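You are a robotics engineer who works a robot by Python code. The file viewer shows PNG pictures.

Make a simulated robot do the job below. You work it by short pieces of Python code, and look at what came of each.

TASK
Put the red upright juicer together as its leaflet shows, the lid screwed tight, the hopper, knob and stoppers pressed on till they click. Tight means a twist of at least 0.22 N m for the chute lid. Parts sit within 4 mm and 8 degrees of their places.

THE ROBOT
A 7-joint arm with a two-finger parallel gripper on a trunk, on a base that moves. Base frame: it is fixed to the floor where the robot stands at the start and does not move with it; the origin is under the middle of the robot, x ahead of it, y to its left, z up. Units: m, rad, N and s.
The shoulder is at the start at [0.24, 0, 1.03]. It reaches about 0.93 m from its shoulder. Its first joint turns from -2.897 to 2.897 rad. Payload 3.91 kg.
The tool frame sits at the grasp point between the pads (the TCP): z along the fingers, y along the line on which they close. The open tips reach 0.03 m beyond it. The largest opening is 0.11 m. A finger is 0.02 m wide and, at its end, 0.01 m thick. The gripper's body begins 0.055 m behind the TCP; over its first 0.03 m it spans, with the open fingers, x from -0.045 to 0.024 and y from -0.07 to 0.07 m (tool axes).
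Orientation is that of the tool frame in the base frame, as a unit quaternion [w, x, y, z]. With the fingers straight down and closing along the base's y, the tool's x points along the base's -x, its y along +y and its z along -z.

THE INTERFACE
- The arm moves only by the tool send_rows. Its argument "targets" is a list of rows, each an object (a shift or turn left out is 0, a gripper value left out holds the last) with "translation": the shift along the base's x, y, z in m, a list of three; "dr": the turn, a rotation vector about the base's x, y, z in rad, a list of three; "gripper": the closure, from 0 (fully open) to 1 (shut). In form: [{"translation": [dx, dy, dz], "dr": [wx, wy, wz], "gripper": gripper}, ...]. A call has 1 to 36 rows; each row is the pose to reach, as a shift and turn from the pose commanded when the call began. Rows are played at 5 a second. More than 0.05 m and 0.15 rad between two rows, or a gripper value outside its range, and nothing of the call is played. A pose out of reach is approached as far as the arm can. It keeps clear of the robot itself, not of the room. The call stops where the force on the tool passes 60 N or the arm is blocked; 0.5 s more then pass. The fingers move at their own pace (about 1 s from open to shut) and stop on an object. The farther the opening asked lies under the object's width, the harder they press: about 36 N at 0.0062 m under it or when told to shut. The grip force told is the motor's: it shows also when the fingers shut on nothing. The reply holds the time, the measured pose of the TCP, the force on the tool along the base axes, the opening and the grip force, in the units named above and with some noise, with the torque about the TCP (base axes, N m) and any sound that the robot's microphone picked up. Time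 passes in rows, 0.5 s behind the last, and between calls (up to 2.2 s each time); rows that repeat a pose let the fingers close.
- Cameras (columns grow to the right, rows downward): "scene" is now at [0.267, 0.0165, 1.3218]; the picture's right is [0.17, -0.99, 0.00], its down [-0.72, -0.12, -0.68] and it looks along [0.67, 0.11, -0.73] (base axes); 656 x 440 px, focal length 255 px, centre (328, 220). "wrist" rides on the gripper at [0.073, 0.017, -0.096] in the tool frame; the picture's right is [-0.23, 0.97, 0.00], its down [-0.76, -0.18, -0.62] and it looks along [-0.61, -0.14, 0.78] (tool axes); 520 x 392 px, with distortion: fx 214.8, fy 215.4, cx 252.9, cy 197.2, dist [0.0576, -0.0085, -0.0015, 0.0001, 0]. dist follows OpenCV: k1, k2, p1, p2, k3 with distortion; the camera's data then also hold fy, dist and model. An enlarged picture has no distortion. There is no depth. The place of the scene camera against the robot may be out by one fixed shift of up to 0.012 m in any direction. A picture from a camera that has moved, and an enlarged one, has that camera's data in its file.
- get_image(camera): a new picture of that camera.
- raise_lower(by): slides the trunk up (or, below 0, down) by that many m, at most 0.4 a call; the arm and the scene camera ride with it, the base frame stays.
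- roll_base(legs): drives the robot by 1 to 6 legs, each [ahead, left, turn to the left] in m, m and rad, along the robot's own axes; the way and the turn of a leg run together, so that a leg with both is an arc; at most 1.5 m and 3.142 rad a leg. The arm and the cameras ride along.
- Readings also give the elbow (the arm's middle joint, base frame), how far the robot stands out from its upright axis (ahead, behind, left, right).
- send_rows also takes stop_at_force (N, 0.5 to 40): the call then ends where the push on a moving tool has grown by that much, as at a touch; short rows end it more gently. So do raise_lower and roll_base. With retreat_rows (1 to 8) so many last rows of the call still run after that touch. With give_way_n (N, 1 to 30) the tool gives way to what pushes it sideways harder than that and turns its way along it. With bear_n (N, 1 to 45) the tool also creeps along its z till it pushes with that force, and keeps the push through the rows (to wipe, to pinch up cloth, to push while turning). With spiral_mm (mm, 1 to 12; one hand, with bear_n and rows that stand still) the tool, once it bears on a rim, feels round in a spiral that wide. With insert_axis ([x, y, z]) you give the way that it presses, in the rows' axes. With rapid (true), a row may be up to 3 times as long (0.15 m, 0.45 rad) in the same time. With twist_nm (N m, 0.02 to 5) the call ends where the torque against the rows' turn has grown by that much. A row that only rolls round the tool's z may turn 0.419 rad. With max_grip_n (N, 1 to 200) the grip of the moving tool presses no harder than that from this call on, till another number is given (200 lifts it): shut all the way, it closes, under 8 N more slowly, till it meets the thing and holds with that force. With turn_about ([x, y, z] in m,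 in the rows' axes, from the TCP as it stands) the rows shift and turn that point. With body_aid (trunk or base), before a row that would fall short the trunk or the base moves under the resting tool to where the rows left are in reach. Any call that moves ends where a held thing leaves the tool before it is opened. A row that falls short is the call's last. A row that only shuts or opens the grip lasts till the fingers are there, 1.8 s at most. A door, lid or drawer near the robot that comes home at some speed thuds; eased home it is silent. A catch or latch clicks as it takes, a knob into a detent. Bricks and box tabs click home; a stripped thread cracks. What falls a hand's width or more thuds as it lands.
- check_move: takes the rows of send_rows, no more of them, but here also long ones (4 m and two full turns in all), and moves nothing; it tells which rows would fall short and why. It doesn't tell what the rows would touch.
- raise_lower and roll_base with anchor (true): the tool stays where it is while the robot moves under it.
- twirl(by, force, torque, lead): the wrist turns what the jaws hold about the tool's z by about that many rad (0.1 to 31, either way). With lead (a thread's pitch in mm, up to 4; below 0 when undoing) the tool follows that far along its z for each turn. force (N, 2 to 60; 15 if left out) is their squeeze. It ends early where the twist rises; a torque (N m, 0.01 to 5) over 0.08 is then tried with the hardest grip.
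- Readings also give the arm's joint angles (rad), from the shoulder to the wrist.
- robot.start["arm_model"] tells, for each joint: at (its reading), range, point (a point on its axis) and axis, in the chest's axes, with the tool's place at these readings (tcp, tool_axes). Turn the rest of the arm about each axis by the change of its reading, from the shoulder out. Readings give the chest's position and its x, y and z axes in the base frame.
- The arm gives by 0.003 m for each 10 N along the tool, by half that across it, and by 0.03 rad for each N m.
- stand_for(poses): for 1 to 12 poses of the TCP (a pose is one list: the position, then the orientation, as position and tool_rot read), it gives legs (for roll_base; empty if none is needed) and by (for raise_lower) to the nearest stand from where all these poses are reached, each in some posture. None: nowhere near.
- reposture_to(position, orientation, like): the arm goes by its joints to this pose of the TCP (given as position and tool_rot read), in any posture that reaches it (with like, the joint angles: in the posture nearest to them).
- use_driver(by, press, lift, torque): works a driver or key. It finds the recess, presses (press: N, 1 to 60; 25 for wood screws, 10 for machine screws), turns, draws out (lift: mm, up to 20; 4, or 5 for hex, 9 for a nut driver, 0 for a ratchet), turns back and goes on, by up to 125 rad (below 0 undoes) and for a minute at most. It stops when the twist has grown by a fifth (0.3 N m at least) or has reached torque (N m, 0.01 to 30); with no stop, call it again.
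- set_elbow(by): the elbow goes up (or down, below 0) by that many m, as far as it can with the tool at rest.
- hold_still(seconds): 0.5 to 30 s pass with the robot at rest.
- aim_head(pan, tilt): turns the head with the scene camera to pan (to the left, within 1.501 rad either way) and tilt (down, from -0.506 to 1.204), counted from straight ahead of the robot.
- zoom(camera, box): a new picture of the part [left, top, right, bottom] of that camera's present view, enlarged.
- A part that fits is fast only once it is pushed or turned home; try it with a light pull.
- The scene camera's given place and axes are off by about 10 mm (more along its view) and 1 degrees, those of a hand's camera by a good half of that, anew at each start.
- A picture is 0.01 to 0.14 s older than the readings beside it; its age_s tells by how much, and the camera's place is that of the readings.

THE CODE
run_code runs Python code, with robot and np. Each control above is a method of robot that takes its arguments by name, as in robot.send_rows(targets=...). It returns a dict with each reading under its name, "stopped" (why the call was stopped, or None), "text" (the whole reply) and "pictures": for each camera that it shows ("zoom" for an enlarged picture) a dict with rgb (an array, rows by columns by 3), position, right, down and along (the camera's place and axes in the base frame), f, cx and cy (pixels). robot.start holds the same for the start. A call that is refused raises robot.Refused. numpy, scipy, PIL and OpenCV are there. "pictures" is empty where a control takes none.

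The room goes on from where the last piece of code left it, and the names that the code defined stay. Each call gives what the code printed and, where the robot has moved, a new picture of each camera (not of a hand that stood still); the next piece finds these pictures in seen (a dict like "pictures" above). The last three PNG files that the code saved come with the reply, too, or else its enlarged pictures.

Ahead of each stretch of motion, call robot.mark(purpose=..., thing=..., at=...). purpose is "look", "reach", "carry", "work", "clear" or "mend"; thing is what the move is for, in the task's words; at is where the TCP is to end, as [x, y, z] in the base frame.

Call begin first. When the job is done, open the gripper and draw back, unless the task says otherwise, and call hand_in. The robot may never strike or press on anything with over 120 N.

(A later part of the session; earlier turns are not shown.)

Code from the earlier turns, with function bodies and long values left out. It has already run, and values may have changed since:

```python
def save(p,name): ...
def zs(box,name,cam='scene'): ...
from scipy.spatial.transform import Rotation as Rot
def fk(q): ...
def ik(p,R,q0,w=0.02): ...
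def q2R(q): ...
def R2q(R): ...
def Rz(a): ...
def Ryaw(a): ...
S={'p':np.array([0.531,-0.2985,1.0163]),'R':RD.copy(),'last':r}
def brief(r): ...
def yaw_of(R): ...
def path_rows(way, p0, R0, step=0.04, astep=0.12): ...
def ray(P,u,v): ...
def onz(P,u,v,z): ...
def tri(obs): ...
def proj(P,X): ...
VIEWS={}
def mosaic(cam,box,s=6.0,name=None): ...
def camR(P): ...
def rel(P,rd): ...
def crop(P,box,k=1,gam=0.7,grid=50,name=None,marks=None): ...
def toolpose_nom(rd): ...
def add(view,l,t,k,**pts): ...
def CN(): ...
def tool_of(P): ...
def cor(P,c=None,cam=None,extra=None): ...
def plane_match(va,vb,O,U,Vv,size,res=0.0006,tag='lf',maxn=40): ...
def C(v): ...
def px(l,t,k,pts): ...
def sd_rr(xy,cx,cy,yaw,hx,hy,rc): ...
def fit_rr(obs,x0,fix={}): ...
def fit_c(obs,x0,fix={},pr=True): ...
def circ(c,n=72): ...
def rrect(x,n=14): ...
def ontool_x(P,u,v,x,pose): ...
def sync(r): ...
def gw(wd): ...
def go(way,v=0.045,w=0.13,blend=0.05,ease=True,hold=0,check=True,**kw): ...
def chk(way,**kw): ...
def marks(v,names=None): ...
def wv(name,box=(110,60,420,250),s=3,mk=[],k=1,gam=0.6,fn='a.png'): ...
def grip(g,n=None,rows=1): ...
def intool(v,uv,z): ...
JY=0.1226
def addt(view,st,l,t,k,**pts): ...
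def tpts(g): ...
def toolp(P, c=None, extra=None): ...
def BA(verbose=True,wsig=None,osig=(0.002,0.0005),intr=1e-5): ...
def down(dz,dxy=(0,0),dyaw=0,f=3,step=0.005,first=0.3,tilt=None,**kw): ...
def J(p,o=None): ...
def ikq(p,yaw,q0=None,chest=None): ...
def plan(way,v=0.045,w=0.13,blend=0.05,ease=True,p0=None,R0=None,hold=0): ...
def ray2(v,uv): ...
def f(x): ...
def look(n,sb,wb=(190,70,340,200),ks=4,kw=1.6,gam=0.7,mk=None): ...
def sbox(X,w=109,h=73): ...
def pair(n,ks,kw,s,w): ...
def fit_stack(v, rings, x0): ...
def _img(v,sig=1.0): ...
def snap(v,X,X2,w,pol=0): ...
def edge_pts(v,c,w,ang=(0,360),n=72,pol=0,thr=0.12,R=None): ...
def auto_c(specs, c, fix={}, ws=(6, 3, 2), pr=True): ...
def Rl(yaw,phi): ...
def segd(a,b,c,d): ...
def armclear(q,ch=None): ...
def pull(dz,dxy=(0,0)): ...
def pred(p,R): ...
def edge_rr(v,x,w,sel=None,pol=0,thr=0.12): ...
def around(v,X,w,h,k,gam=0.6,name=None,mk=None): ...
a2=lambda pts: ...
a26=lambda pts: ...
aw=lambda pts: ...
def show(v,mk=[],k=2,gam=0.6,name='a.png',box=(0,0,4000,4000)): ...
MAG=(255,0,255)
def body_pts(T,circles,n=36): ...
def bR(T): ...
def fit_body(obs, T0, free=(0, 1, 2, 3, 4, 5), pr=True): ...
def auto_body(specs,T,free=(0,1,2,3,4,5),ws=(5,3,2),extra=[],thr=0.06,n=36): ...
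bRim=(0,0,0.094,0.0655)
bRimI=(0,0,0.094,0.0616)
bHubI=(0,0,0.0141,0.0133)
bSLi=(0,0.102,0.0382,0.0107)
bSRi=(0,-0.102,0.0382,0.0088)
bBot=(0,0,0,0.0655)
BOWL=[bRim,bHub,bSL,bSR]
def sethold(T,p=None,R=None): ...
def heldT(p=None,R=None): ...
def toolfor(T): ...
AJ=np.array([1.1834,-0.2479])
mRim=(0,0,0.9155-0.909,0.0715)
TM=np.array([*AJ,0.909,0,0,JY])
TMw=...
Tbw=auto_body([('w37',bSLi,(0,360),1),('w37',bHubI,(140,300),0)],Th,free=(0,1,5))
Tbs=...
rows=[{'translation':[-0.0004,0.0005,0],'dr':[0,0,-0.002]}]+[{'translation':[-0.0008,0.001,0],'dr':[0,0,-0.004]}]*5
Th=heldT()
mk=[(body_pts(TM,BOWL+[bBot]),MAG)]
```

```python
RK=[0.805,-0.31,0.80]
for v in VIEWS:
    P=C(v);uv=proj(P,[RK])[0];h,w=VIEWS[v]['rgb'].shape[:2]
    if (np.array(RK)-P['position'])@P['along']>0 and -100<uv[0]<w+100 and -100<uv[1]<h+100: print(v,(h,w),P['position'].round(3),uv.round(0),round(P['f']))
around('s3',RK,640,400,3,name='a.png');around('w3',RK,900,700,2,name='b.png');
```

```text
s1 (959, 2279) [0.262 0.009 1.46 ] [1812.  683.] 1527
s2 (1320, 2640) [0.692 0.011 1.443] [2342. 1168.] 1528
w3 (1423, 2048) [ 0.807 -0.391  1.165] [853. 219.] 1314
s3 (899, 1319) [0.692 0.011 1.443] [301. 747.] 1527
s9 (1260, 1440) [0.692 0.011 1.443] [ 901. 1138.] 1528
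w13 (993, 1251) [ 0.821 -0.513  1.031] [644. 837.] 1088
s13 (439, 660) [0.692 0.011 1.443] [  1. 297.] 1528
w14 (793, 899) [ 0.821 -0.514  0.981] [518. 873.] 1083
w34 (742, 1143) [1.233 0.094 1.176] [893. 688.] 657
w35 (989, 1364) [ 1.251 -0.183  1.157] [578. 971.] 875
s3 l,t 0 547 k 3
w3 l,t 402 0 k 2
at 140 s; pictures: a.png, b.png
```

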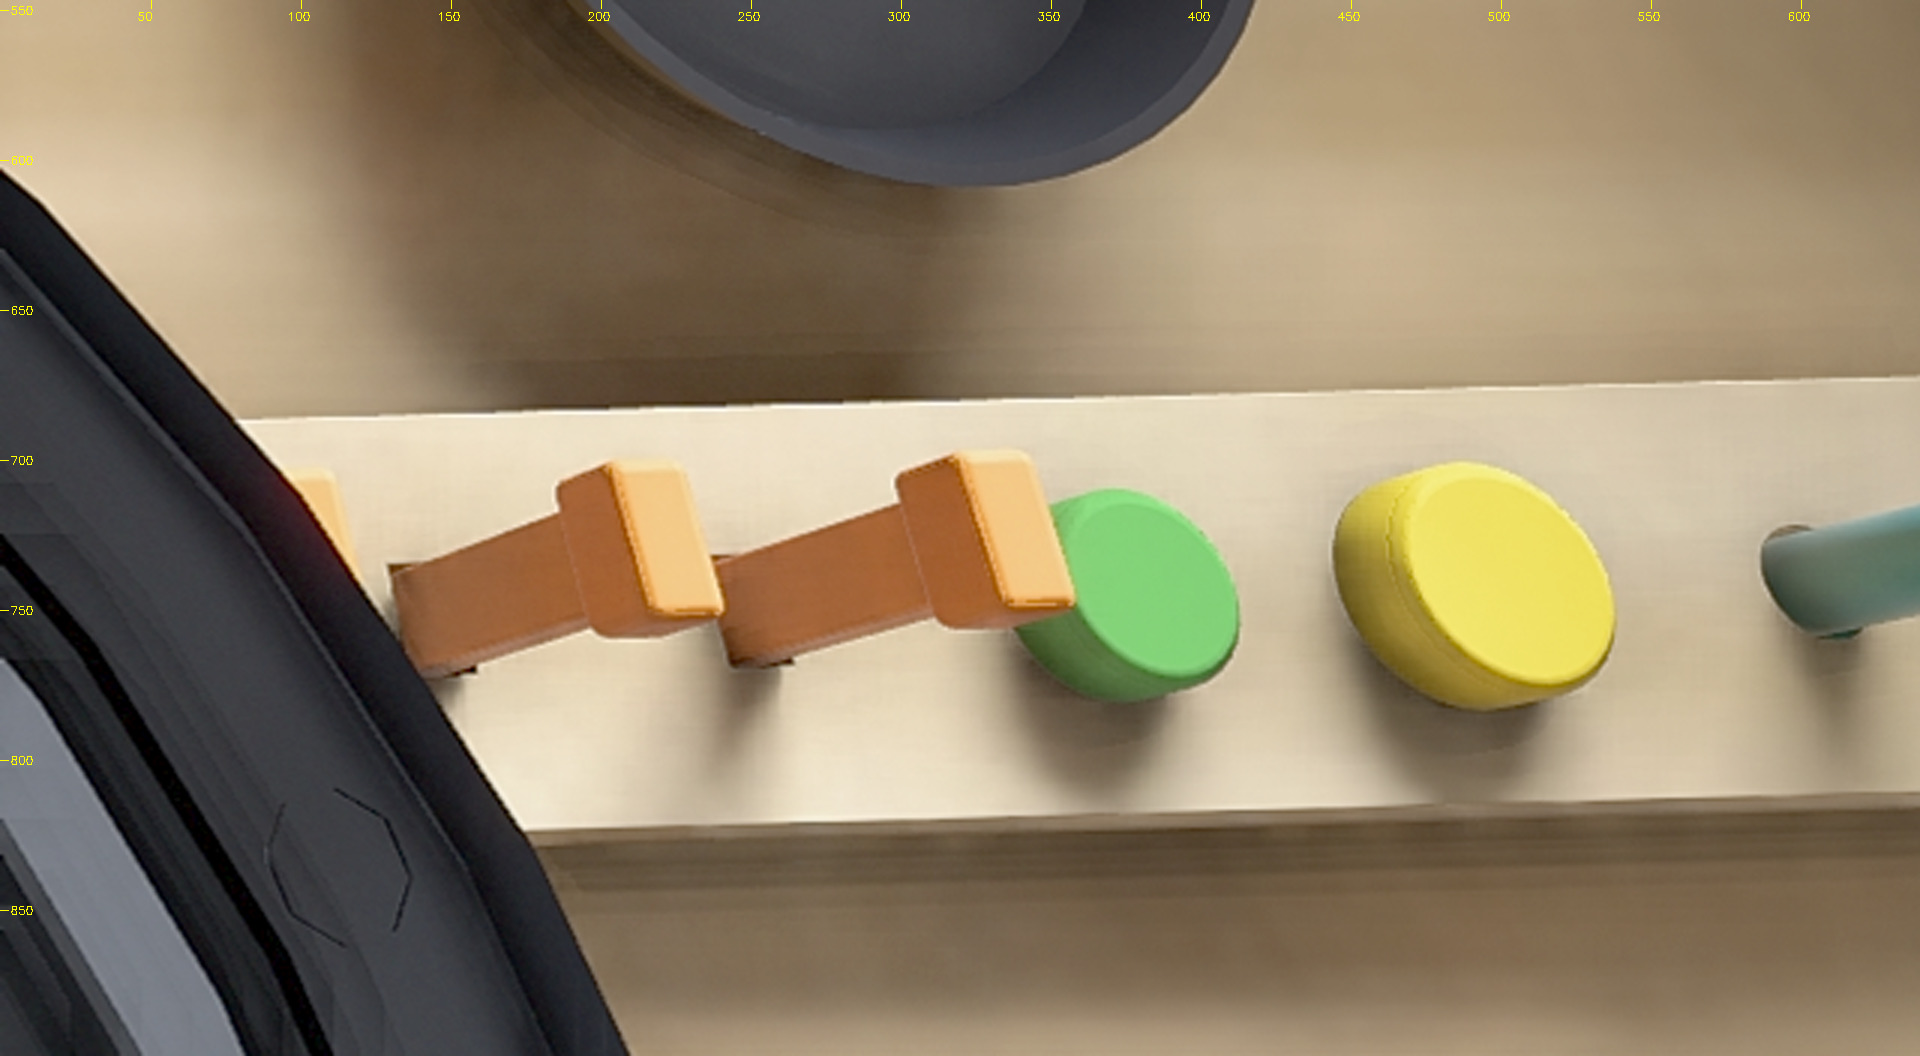

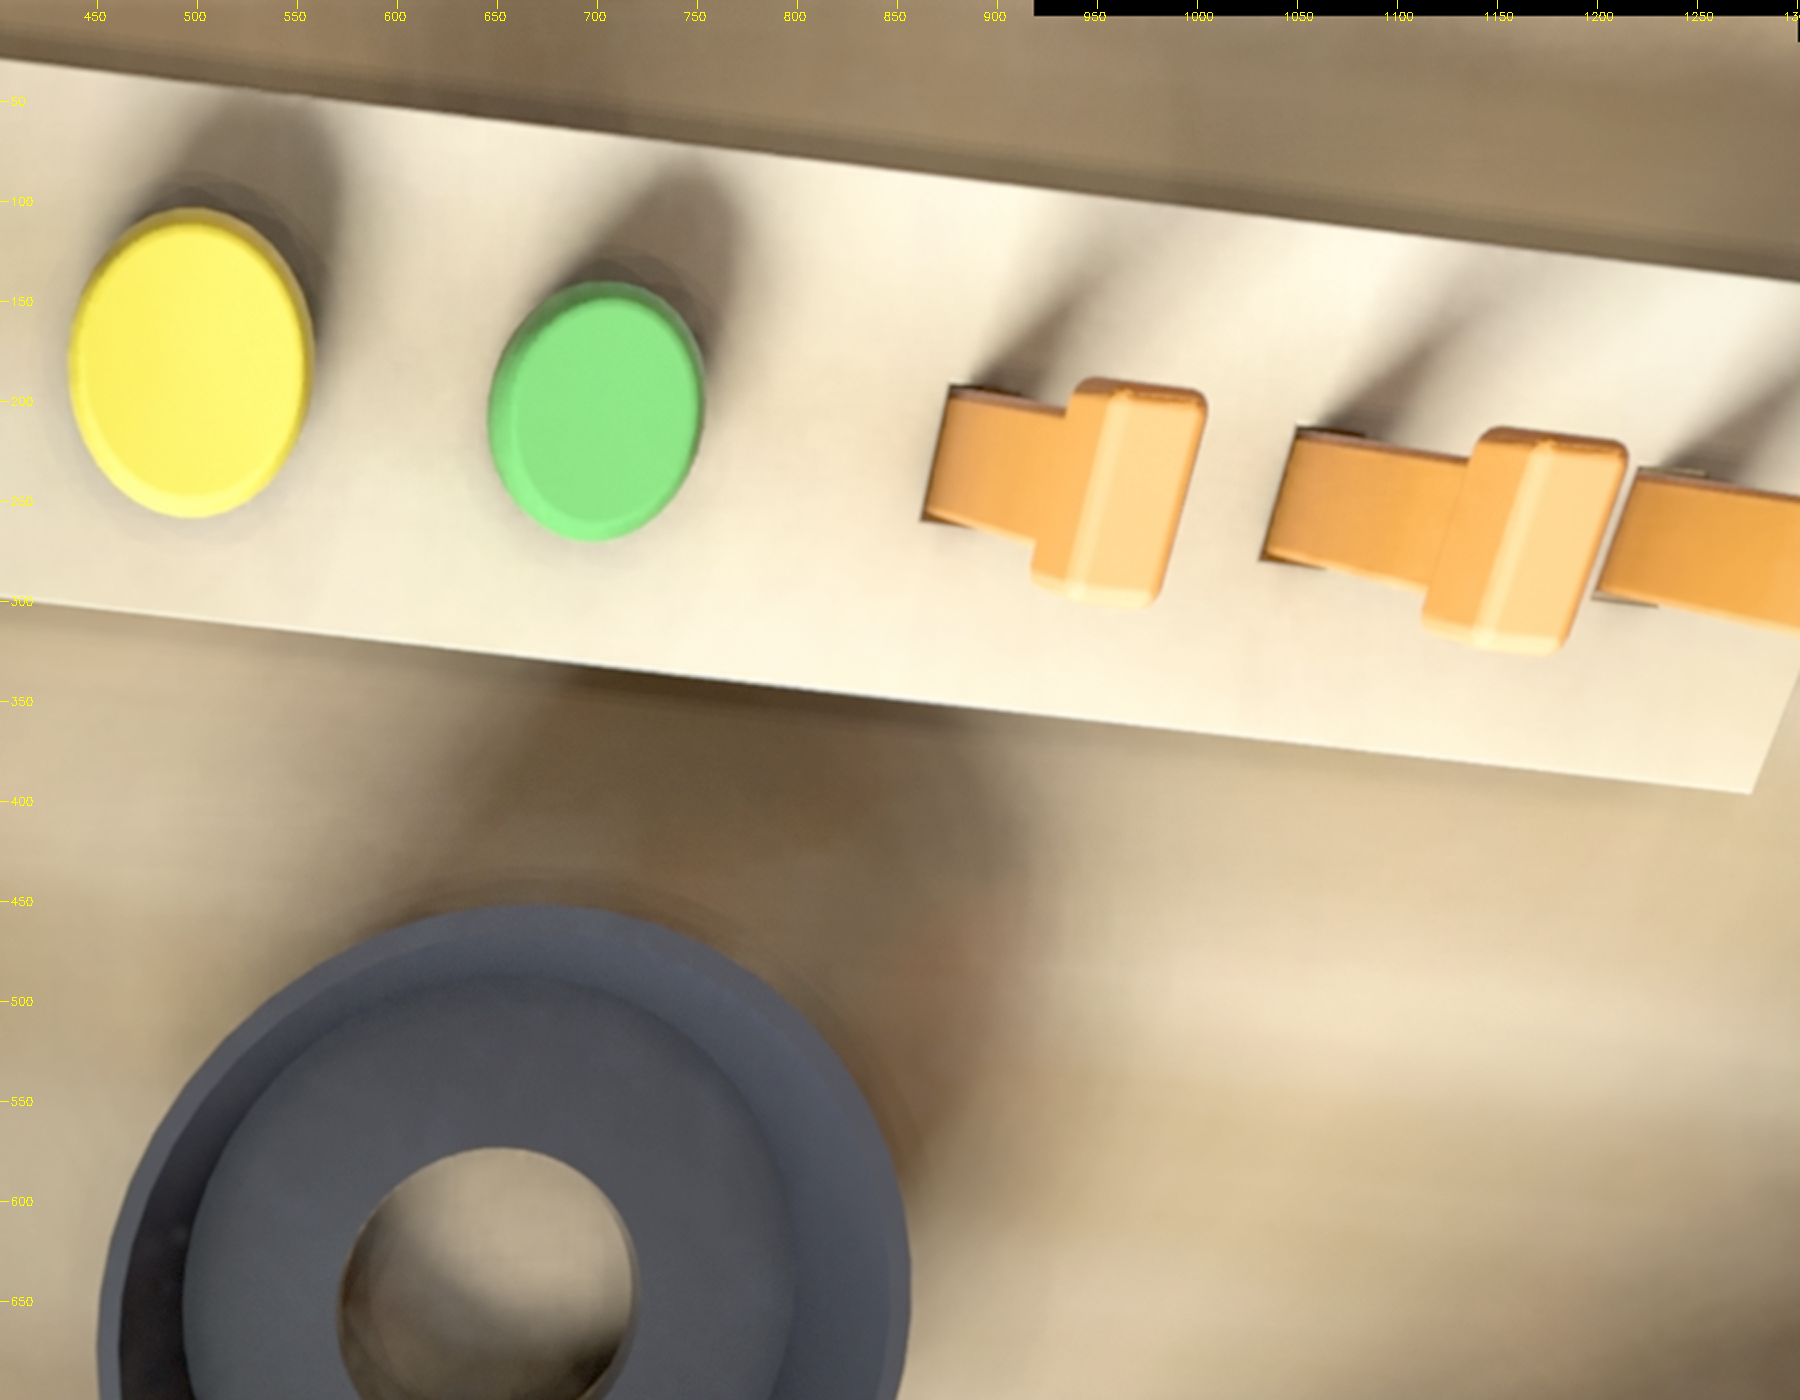

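```python
a3=lambda pts:px(0,547,3,pts);aw=lambda pts:px(402,0,2,pts)
def t2(s,w): 
    x,e=tri([(C('s3'),*a3([s])[0]),(C('w3'),*aw([w])[0])]);return x.round(4),e
print('yellow',t2((1508,575),(192,360)),'green',t2((1145,588),(607,410)))
print('wiper3 top',t2((1015,527),(1140,497)),'wiper2 top',t2((666,537),(1560,546)))
print('slot3 corners',t2((730,668),(949,384)),'slot2',t2((388,564),(1258,561)))
zr=0.7825
for nm,pts in (('slot3',[(949,384),(919,521),(1020,393)]),('slot2',[(1297,425),(1258,561),(1365,433)]),('slot1',[(1637,466),(1592,599),(1705,471)])): print(nm,[onz(C('w3'),*uv,zr).round(4) for uv in aw(pts)])
print('rack edge',[onz(C('w3'),*uv,zr).round(4) for uv in aw([(0,597),(1751,794),(0,58),(1800,283)])])
yw_=fit_c([('w3',aw([(68,365),(192,518),(313,362),(195,207)]))],[0.8157,-0.3906,0.793,0.014],fix={'z':0.793})
gr_=fit_c([('w3',aw([(592,541),(705,405),(612,281)]))],[0.81,-0.3434,0.794,0.012],fix={'z':0.794})
for zt_ in (0.84,0.845,0.85): print(zt_,[onz(C('w3'),*uv,zt_).round(4) for uv in aw([(1122,392),(1206,400),(1157,603),(1072,595)])])
around('w13',RK,900,400,2,name='a.png');around('s1',RK,400,300,4,name='b.png');
```

```text
yellow (array([ 0.816 , -0.3897,  0.7976]), [0.0004, 0.0004]) green (array([ 0.81  , -0.3429,  0.7969]), [0.0002, 0.0002])
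wiper3 top (array([ 0.8048, -0.2976,  0.8541]), [0.0001, 0.0001]) wiper2 top (array([ 0.7995, -0.2559,  0.8548]), [0.0001, 0.0001])
slot3 corners (array([ 0.799 , -0.2999,  0.7708]), [0.0004, 0.0004]) slot2 (array([ 0.8072, -0.2557,  0.772 ]), [0.0004, 0.0004])
slot3 [array([ 0.7989, -0.3027,  0.7825]), array([ 0.8121, -0.3011,  0.7825]), array([ 0.7978, -0.2942,  0.7825])]
slot2 [array([ 0.7936, -0.2611,  0.7825]), array([ 0.8069, -0.2594,  0.7825]), array([ 0.7925, -0.2529,  0.7825])]
slot1 [array([ 0.7884, -0.2197,  0.7825]), array([ 0.8016, -0.2178,  0.7825]), array([ 0.7871, -0.2115,  0.7825])]
rack edge [array([ 0.8437, -0.4077,  0.7825]), array([ 0.816 , -0.1869,  0.7825]), array([ 0.7945, -0.4162,  0.7825]), array([ 0.7688, -0.2108,  0.7825])]
{'cx': 0.8164, 'cy': -0.3898, 'z': 0.793, 'r': 0.014} res [-0.1  0.1 -0.1  0.1]
{'cx': 0.8104, 'cy': -0.3433, 'z': 0.794, 'r': 0.012} res [-0.  0.  0.]
0.84 [array([ 0.797 , -0.2989,  0.84  ]), array([ 0.7958, -0.2904,  0.84  ]), array([ 0.8126, -0.2878,  0.84  ]), array([ 0.8139, -0.2967,  0.84  ])]
0.845 [array([ 0.7971, -0.3003,  0.845 ]), array([ 0.7959, -0.292 ,  0.845 ]), array([ 0.8125, -0.2894,  0.845 ]), array([ 0.8138, -0.2981,  0.845 ])]
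0.85 [array([ 0.7973, -0.3017,  0.85  ]), array([ 0.7961, -0.2935,  0.85  ]), array([ 0.8124, -0.2909,  0.85  ]), array([ 0.8137, -0.2996,  0.85  ])]
w13 l,t 194 636 k 2
s1 l,t 1612 532 k 4
at 140 s; pictures: a.png, b.png
```

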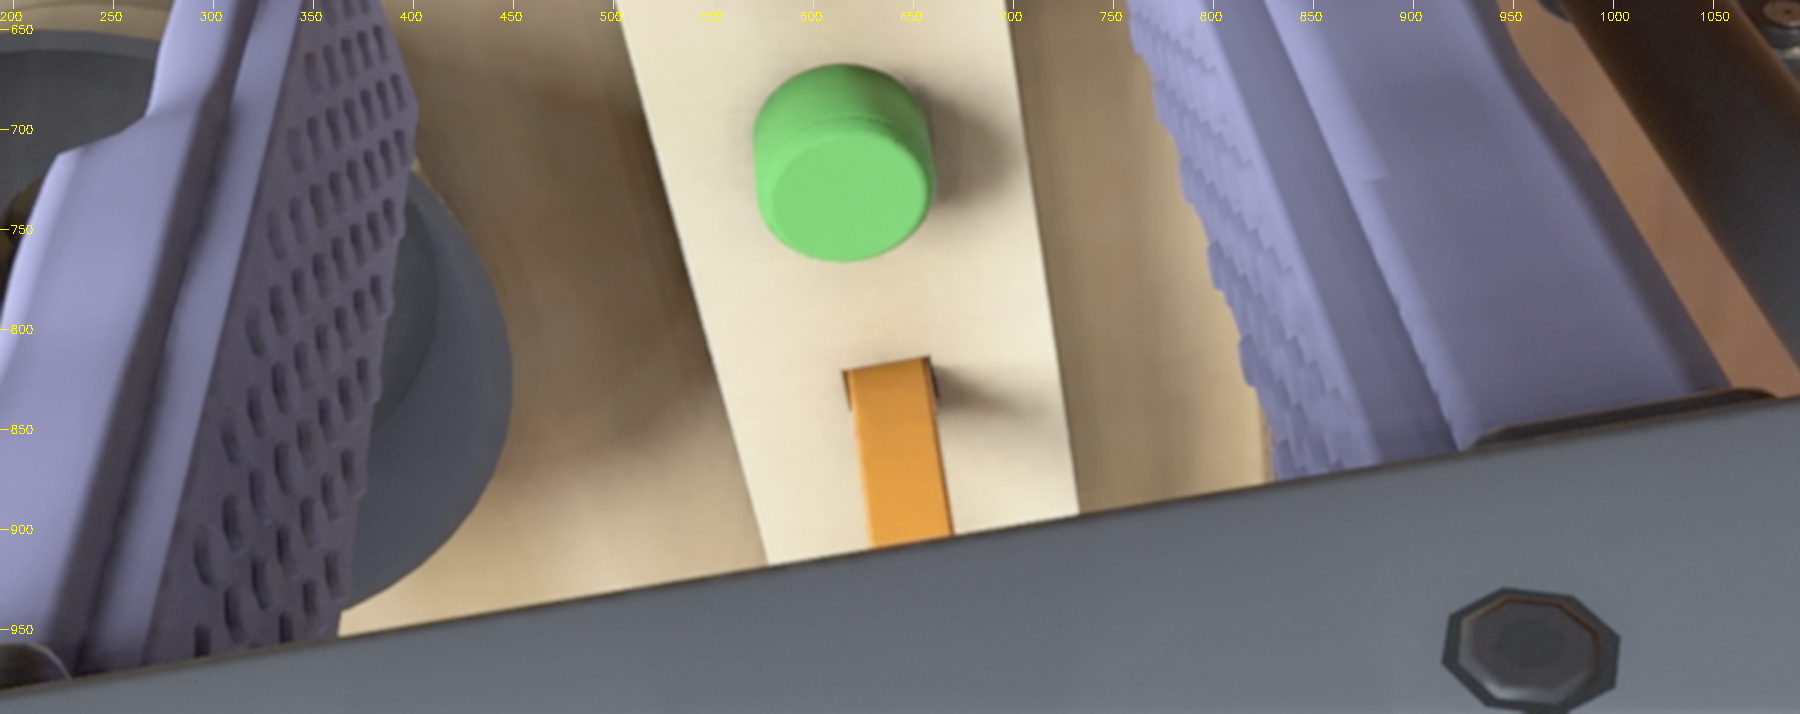

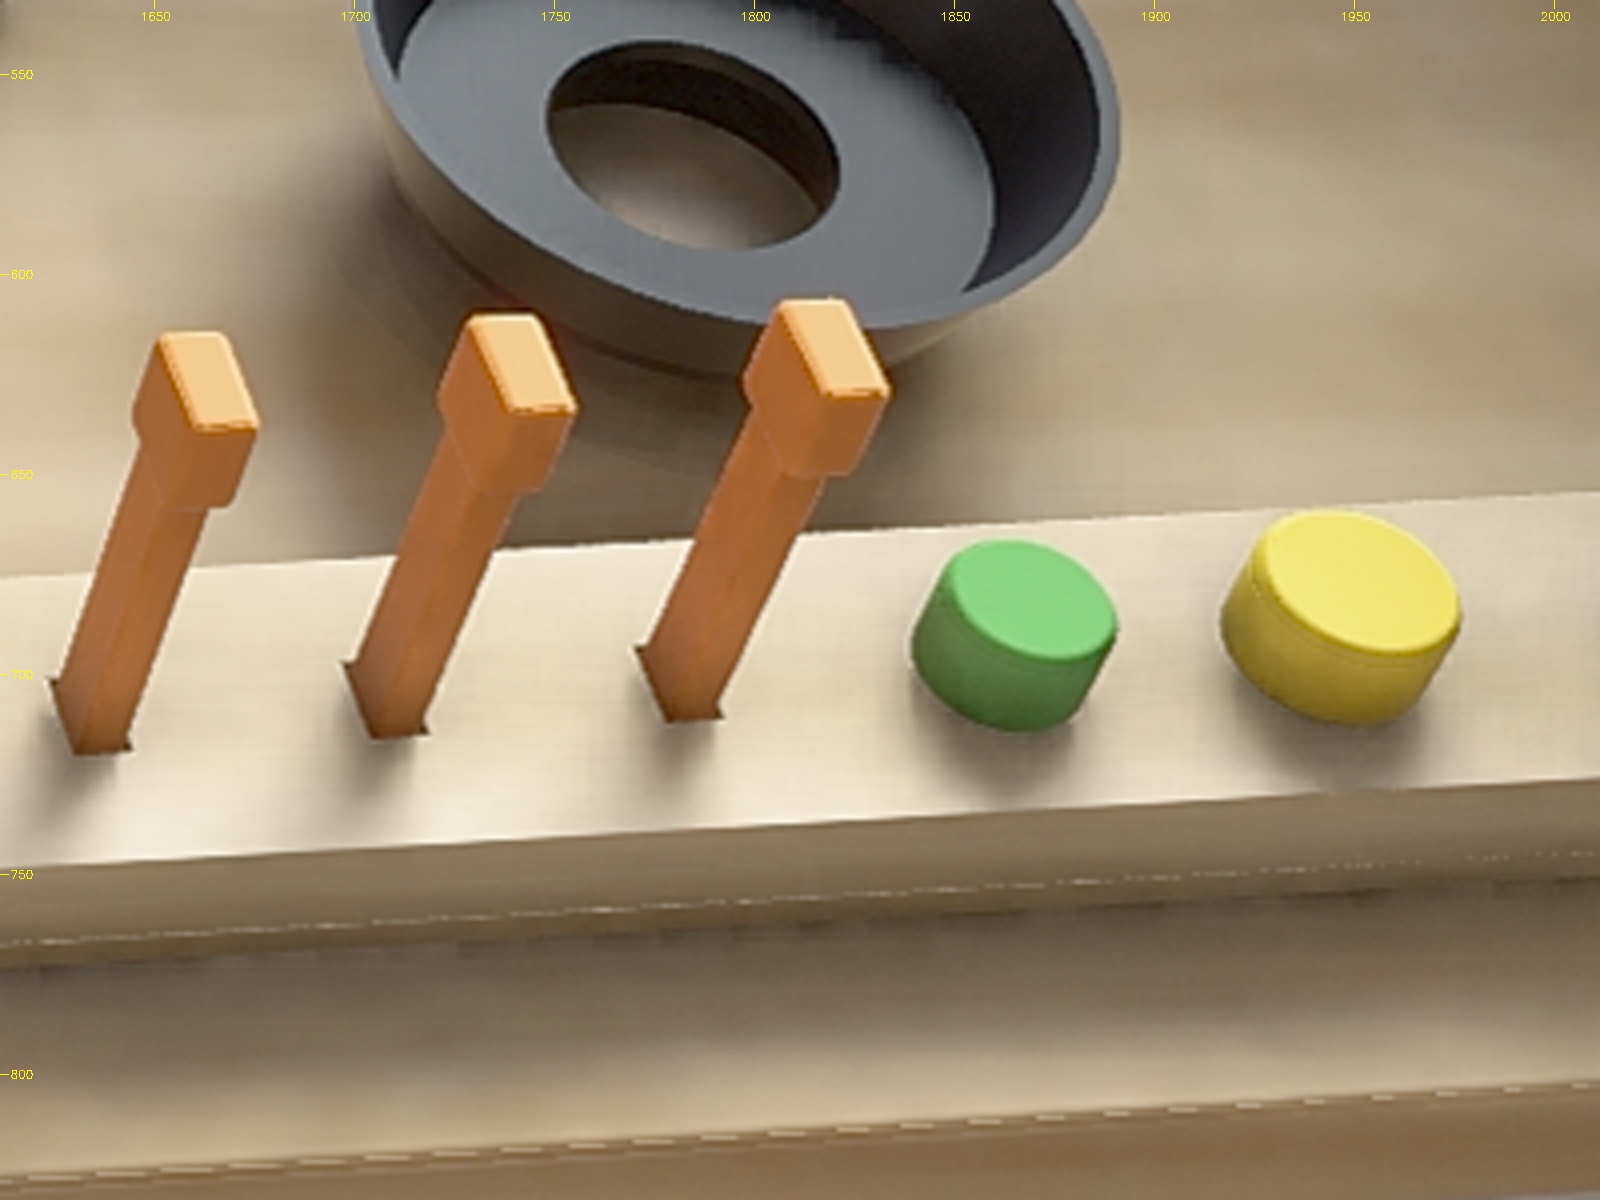

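```python
YS=np.array([0.8162,-0.3897]);GS=np.array([0.8102,-0.3431]);PS=np.pi+JY
way=[([1.1732,-0.1836,1.07],None,None),([1.06,-0.25,1.07],PS,gw(0.04)),([*YS,0.93],None,None),([*YS,0.85],None,None)]
chk(way+[([*YS,0.815],None,None)]);print(pred([*YS,0.815],Ryaw(PS)))
```

```text
16 rows: every row is in reach
(array([ 1.11,  1.53,  1.9 ,  1.52,  1.59,  1.24, -2.16]), {'elbow': array([ 0.938, -0.07 ,  1.138]), 'upper': np.float64(0.138), 'fore': np.float64(0.184), 'elb': np.float64(0.164), 'wrist': np.float64(0.439)})
at 140 s; pictures: scene, wrist
```

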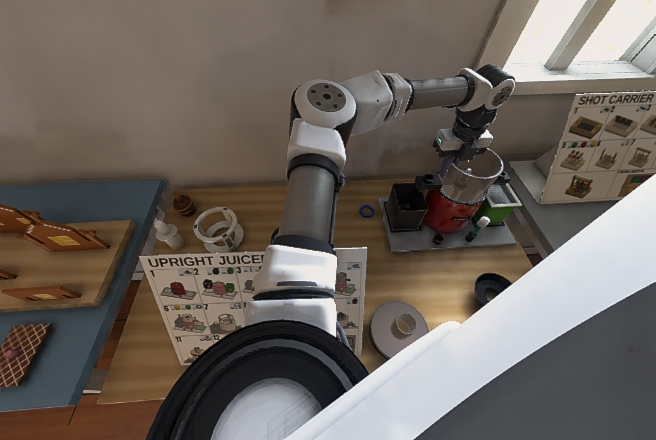

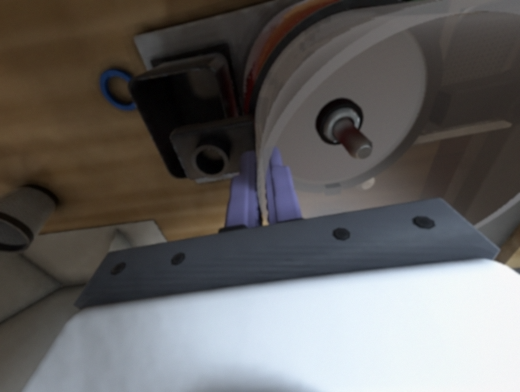

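```python
def send(rows,**kw):
    cp,cR=S.get('cmd') or (S['p'],S['R'])
    r=sync(robot.send_rows(targets=rows,**kw))
    if r['stopped'] or 'bear_n' in kw or 'give_way_n' in kw: S['cmd']=None
    else:
        l=rows[-1];S['cmd']=(cp+np.array(l.get('translation',[0,0,0])),Rot.from_rotvec(l.get('dr',[0,0,0])).as_matrix()@cR)
        print('  meas-cmd mm',((S['p']-S['cmd'][0])*1000).round(1),Rot.from_matrix(S['R']@S['cmd'][1].T).as_rotvec().round(4))
    S['yaw']+=(yaw_of(S['R'])-S['yaw']+np.pi)%(2*np.pi)-np.pi
    return r
def go(way,v=0.045,w=0.13,blend=0.05,ease=True,hold=0,check=True,**kw):
    cp,cR=S.get('cmd') or (S['p'],S['R'])
    rows=plan(way,v,w,blend,ease,p0=cp,R0=cR,hold=hold)
    if check:
        c=robot.check_move(targets=rows)['text']
        if not c.startswith('every row is in reach'): raise RuntimeError('NOT SENT: '+c)
    y0=S['yaw'];r=send(rows,**kw)
    tot=0;Rp_=np.eye(3)
    for row in rows:
        Rn=Rot.from_rotvec(row['dr']).as_matrix();tot+=Rot.from_matrix(Rn@Rp_.T).as_rotvec()[2];Rp_=Rn
    ref=y0+tot;S['yaw']=ref+(yaw_of(S['R'])-ref+np.pi)%(2*np.pi)-np.pi
    return r
def down(dz,dxy=(0,0),dyaw=0,f=3,step=0.005,first=0.3,tilt=None,**kw):
    n=max(2,int(np.ceil(abs(dz)/step)));rows=[];m=max(1,int(round(n*first)))
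    rv=np.array([0,0,dyaw])+(np.zeros(3) if tilt is None else tilt)
    for i in range(1,n+1):
        a=min(1,i/m);rows.append({'translation':[dxy[0]*a,dxy[1]*a,-dz*i/n],'dr':(rv*a).tolist()})
    if f: kw['stop_at_force']=f
    return send(rows,**kw)
def pull(dz,dxy=(0,0)): return send([{'translation':[dxy[0]*a,dxy[1]*a,dz*a]} for a in (0.5,0.85,1,1)])
def grip(g,n=None,rows=1):
    keep=S.get('cmd');r=sync(robot.send_rows(targets=[{'gripper':g}]*rows,**({} if n is None else dict(max_grip_n=n))));return r
S['cmd']=None
robot.mark(purpose='clear',thing='bowl',at=[1.1732,-0.1836,1.07])
r=grip(gw(0.022))
robot.mark(purpose='reach',thing='yellow stopper',at=[*YS,0.815])
r=go(way,blend=[0.025,0.06,0.04])
W=wv('w39',(150,40,400,250),s=5,mk=[(circ([*YS,0.7975,0.013],24),MAG),(circ([*GS,0.797,0.011],24),MAG)],k=1.2,fn='b.png')
M=mosaic('scene',sbox([*AJ,0.95],140,110),name='s39');show('s39',[(body_pts(TM,BOWL+[bBot]),MAG)],1.8)
```

```text
t 141.5 TCP [ 1.1738 -0.185   0.9878] yaw -2.976 z [-0.0058 -0.0079] F [0.9, -0.3, -0.3] T [0.04, 0.01, 0.01] w 0.0226 ff 0.1 stop: None
  q [0.511, 1.756, 1.742, 1.269, 1.335, 1.461, -1.316] elb [0.9993, 0.1317, 1.2202] chest [0.5591, 0.079, 1.1625]
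  >> mean force: [0.0, -0.08, -0.58]
  >> joints allow a turn about the tool's z of: [4.189, -1.745]
t 145.0 TCP [ 0.8164 -0.3922  0.8458] yaw -3.017 z [0.0006 0.0013] F [-0.5, -0.5, -0.8] T [0.01, 0.01, 0.02] w 0.0405 ff 0.0 stop: None
  q [1.121, 1.637, 1.929, 1.543, 1.491, 1.216, -2.162] elb [0.9361, -0.0739, 1.1752] chest [0.5591, 0.0791, 1.1625]
  >> joints allow a turn about the tool's z of: [5.061, -0.873]
  meas-cmd mm [ 0.2 -2.5 -4.2] [ 0.0013 -0.0006  0.0018]
at 145 s; pictures: scene, wrist, b.png, a.png
```

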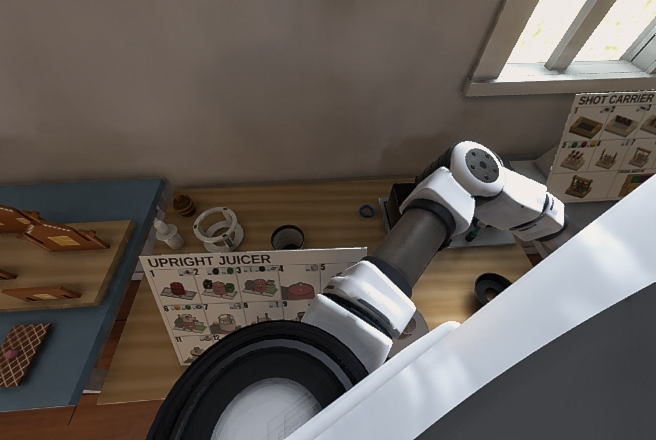

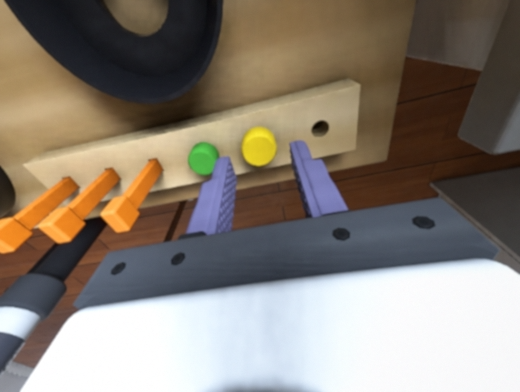

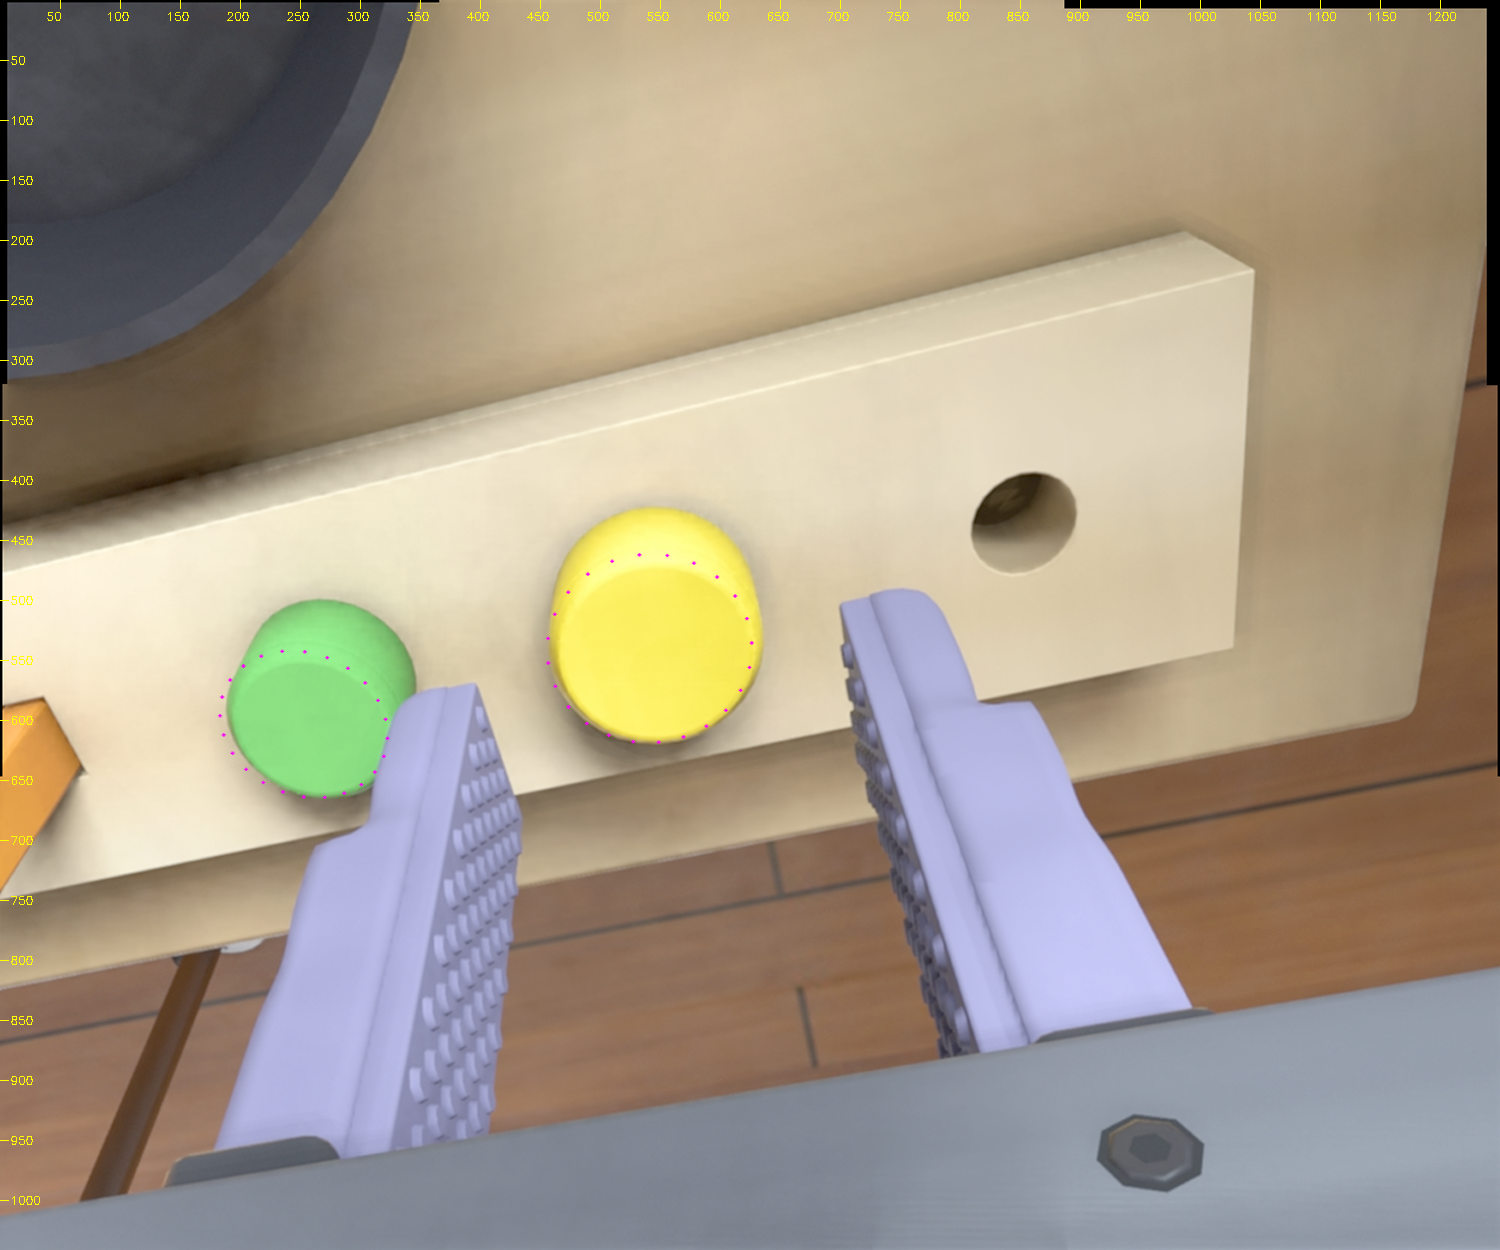

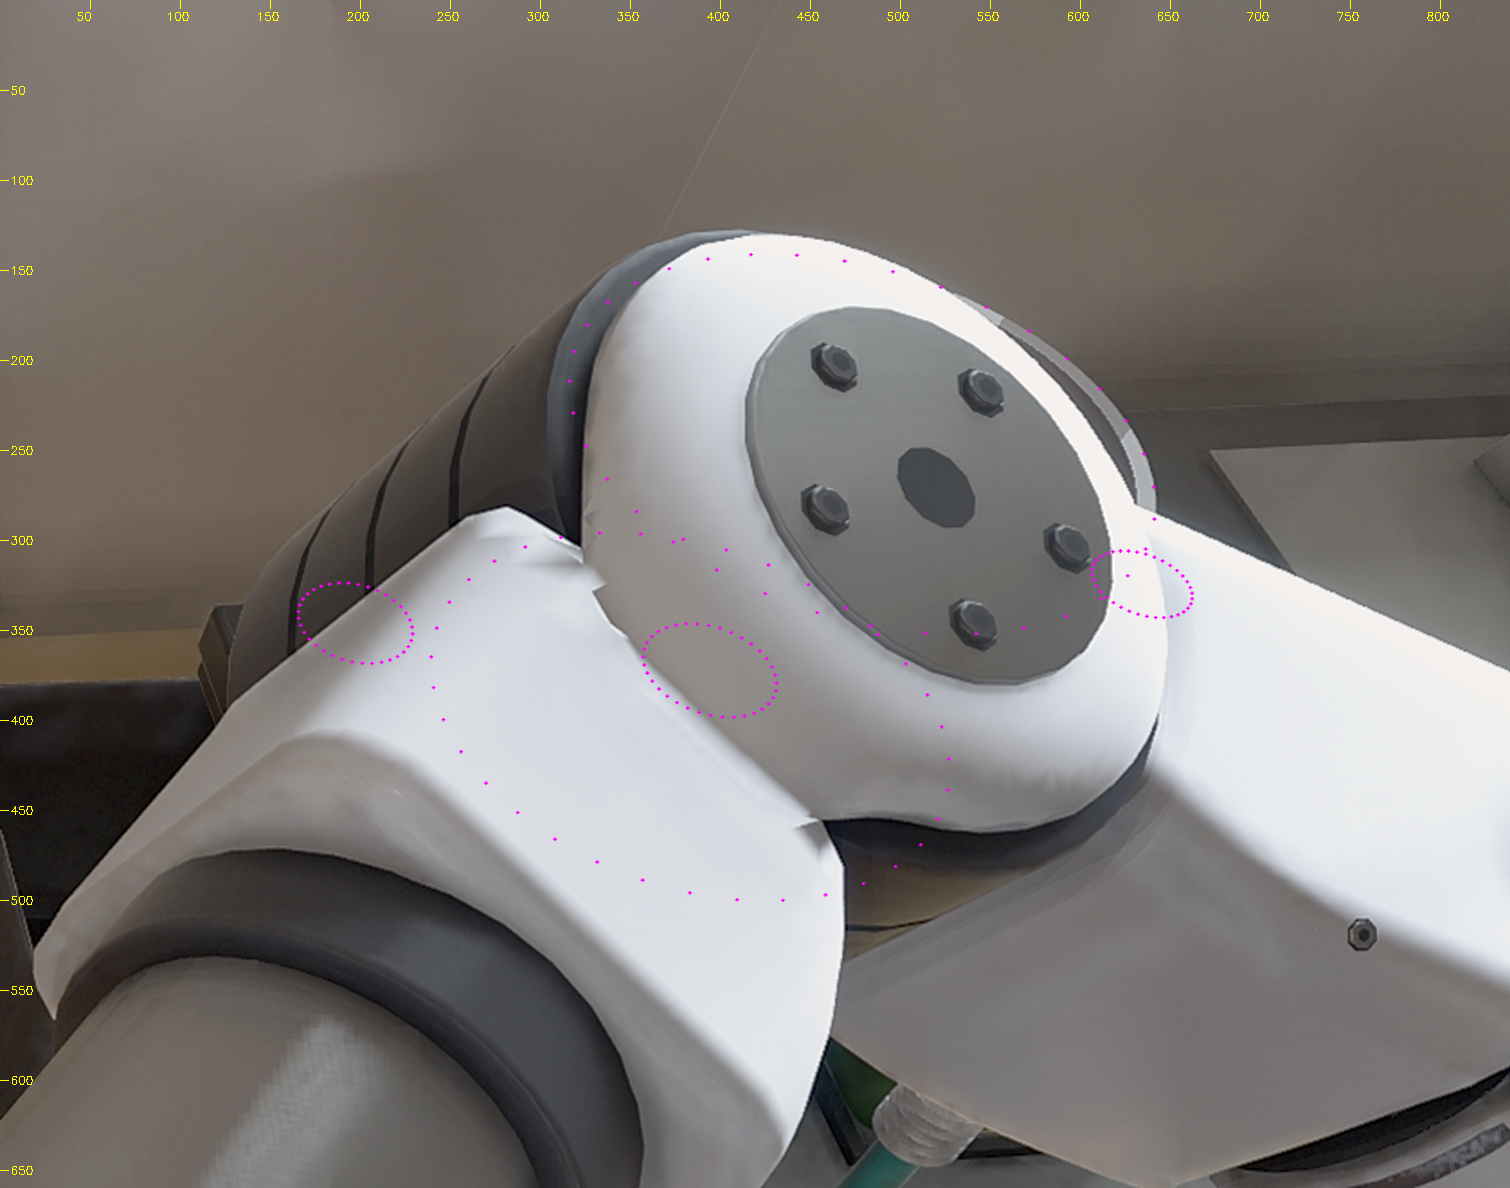

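```python
mosaic('wrist',[0,130,180,260],s=6,name='w39b');mosaic('wrist',[0,0,240,110],s=4,name='w39c')
c_=onz(C('w39'),*px(0,0,1.2,[(654,655)])[0],0.7975);print(c_)
e_=S['p']-S['cmd'][0]
r=go([([c_[0]-e_[0]*0.5,c_[1]-e_[1]*0.6,0.8175],PS,None)],v=0.015)
W=wv('w40',(190,80,340,210),s=6,k=1.3,fn='a.png')
print(intool('w40',proj(C('w40'),[c_])[0],S['p'][2]-0.7975))
```

```text
[ 0.8158 -0.3903  0.7975]
t 145.9 TCP [ 0.8155 -0.3888  0.8136] yaw -3.016 z [0.001 0.001] F [-0.5, 1.3, 4.2] T [0.05, 0.04, 0.05] w 0.0405 ff 0.4 stop: None
  q [1.131, 1.592, 1.965, 1.522, 1.529, 1.178, -2.168] elb [0.9343, -0.076, 1.1556] chest [0.5591, 0.0792, 1.1626]
  >> joints allow a turn about the tool's z of: [5.061, -0.873]
  meas-cmd mm [-0.1 -0.  -3.9] [ 0.001  -0.001   0.0031]
[0.     0.0016 0.0161]
at 146 s; pictures: scene, wrist, a.png
```

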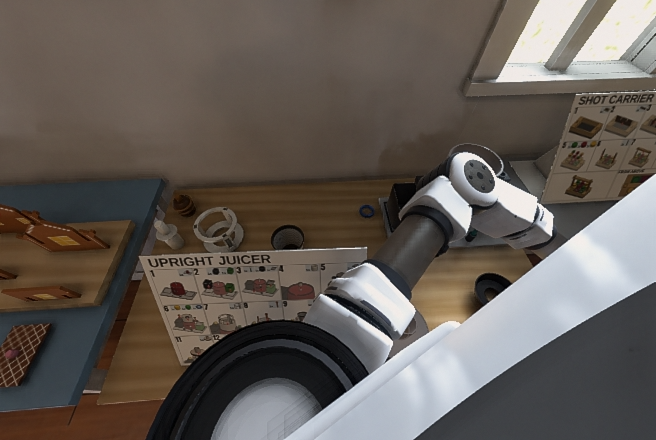

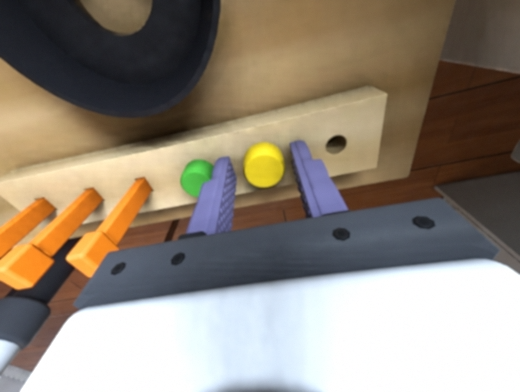

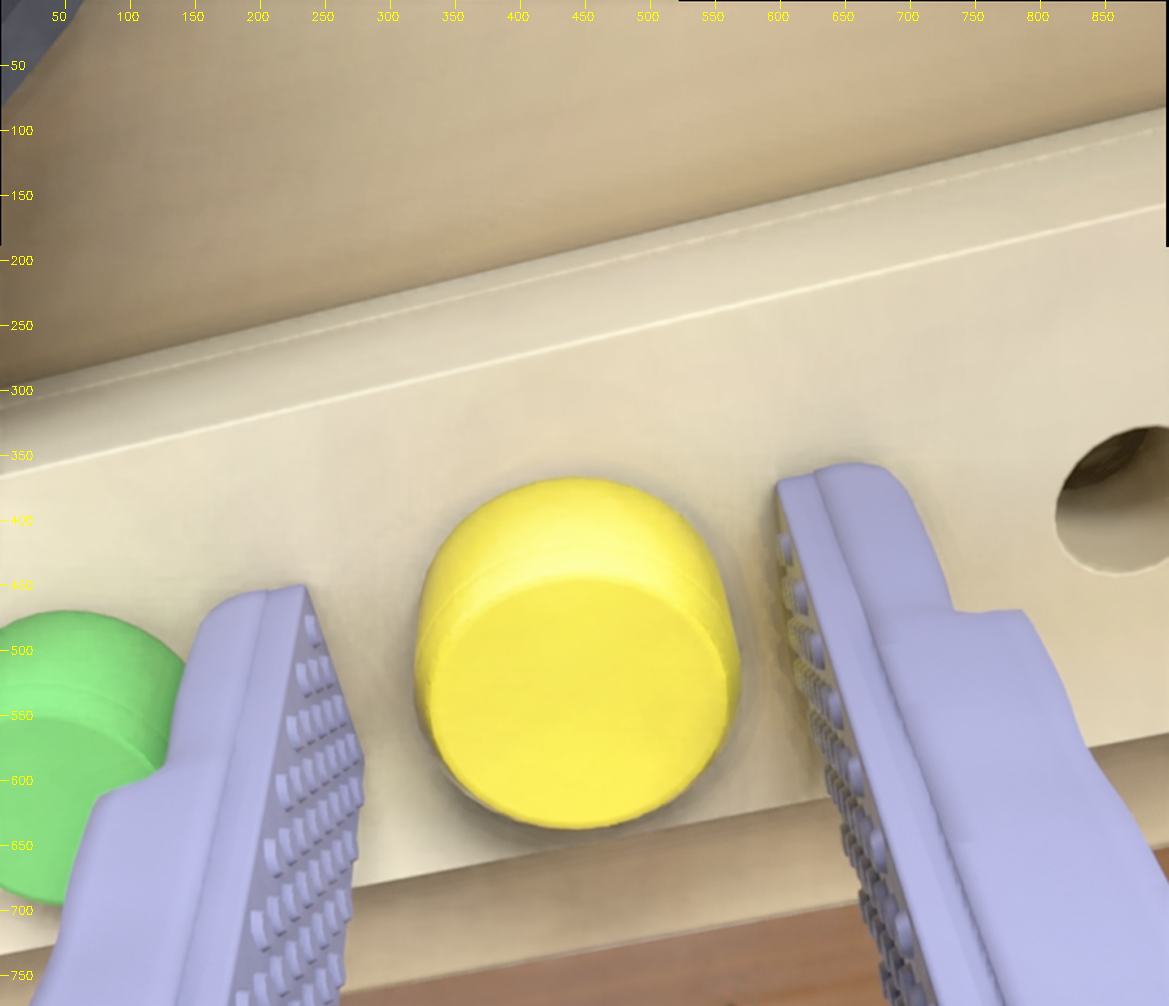

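```python
r=send([{'translation':[0,-0.001,0.003]},{'translation':[0,-0.001,0.003],'gripper':1.0},{'translation':[0,-0.001,0.003],'gripper':1.0},{'translation':[0,-0.001,0.003],'gripper':1.0}],max_grip_n=36)
W=wv('w41',(190,80,340,210),s=6,k=1.3,fn='a.png')
```

```text
t 147.2 TCP [ 0.815  -0.3912  0.8162] yaw -3.018 z [0.0006 0.0016] F [0.1, 0.4, -1.0] T [-0.04, 0.0, -0.02] w 0.0265 ff 35.8 stop: None
  q [1.131, 1.593, 1.963, 1.52, 1.527, 1.182, -2.164] elb [0.9348, -0.0769, 1.1554] chest [0.5591, 0.079, 1.1625]
  >> mean force: [0.15, 0.13, 0.01]
  >> joints allow a turn about the tool's z of: [5.061, -0.873]
  meas-cmd mm [-0.7 -1.4 -4.3] [ 0.0016 -0.0006  0.0011]
at 147 s; pictures: scene, wrist, a.png
```

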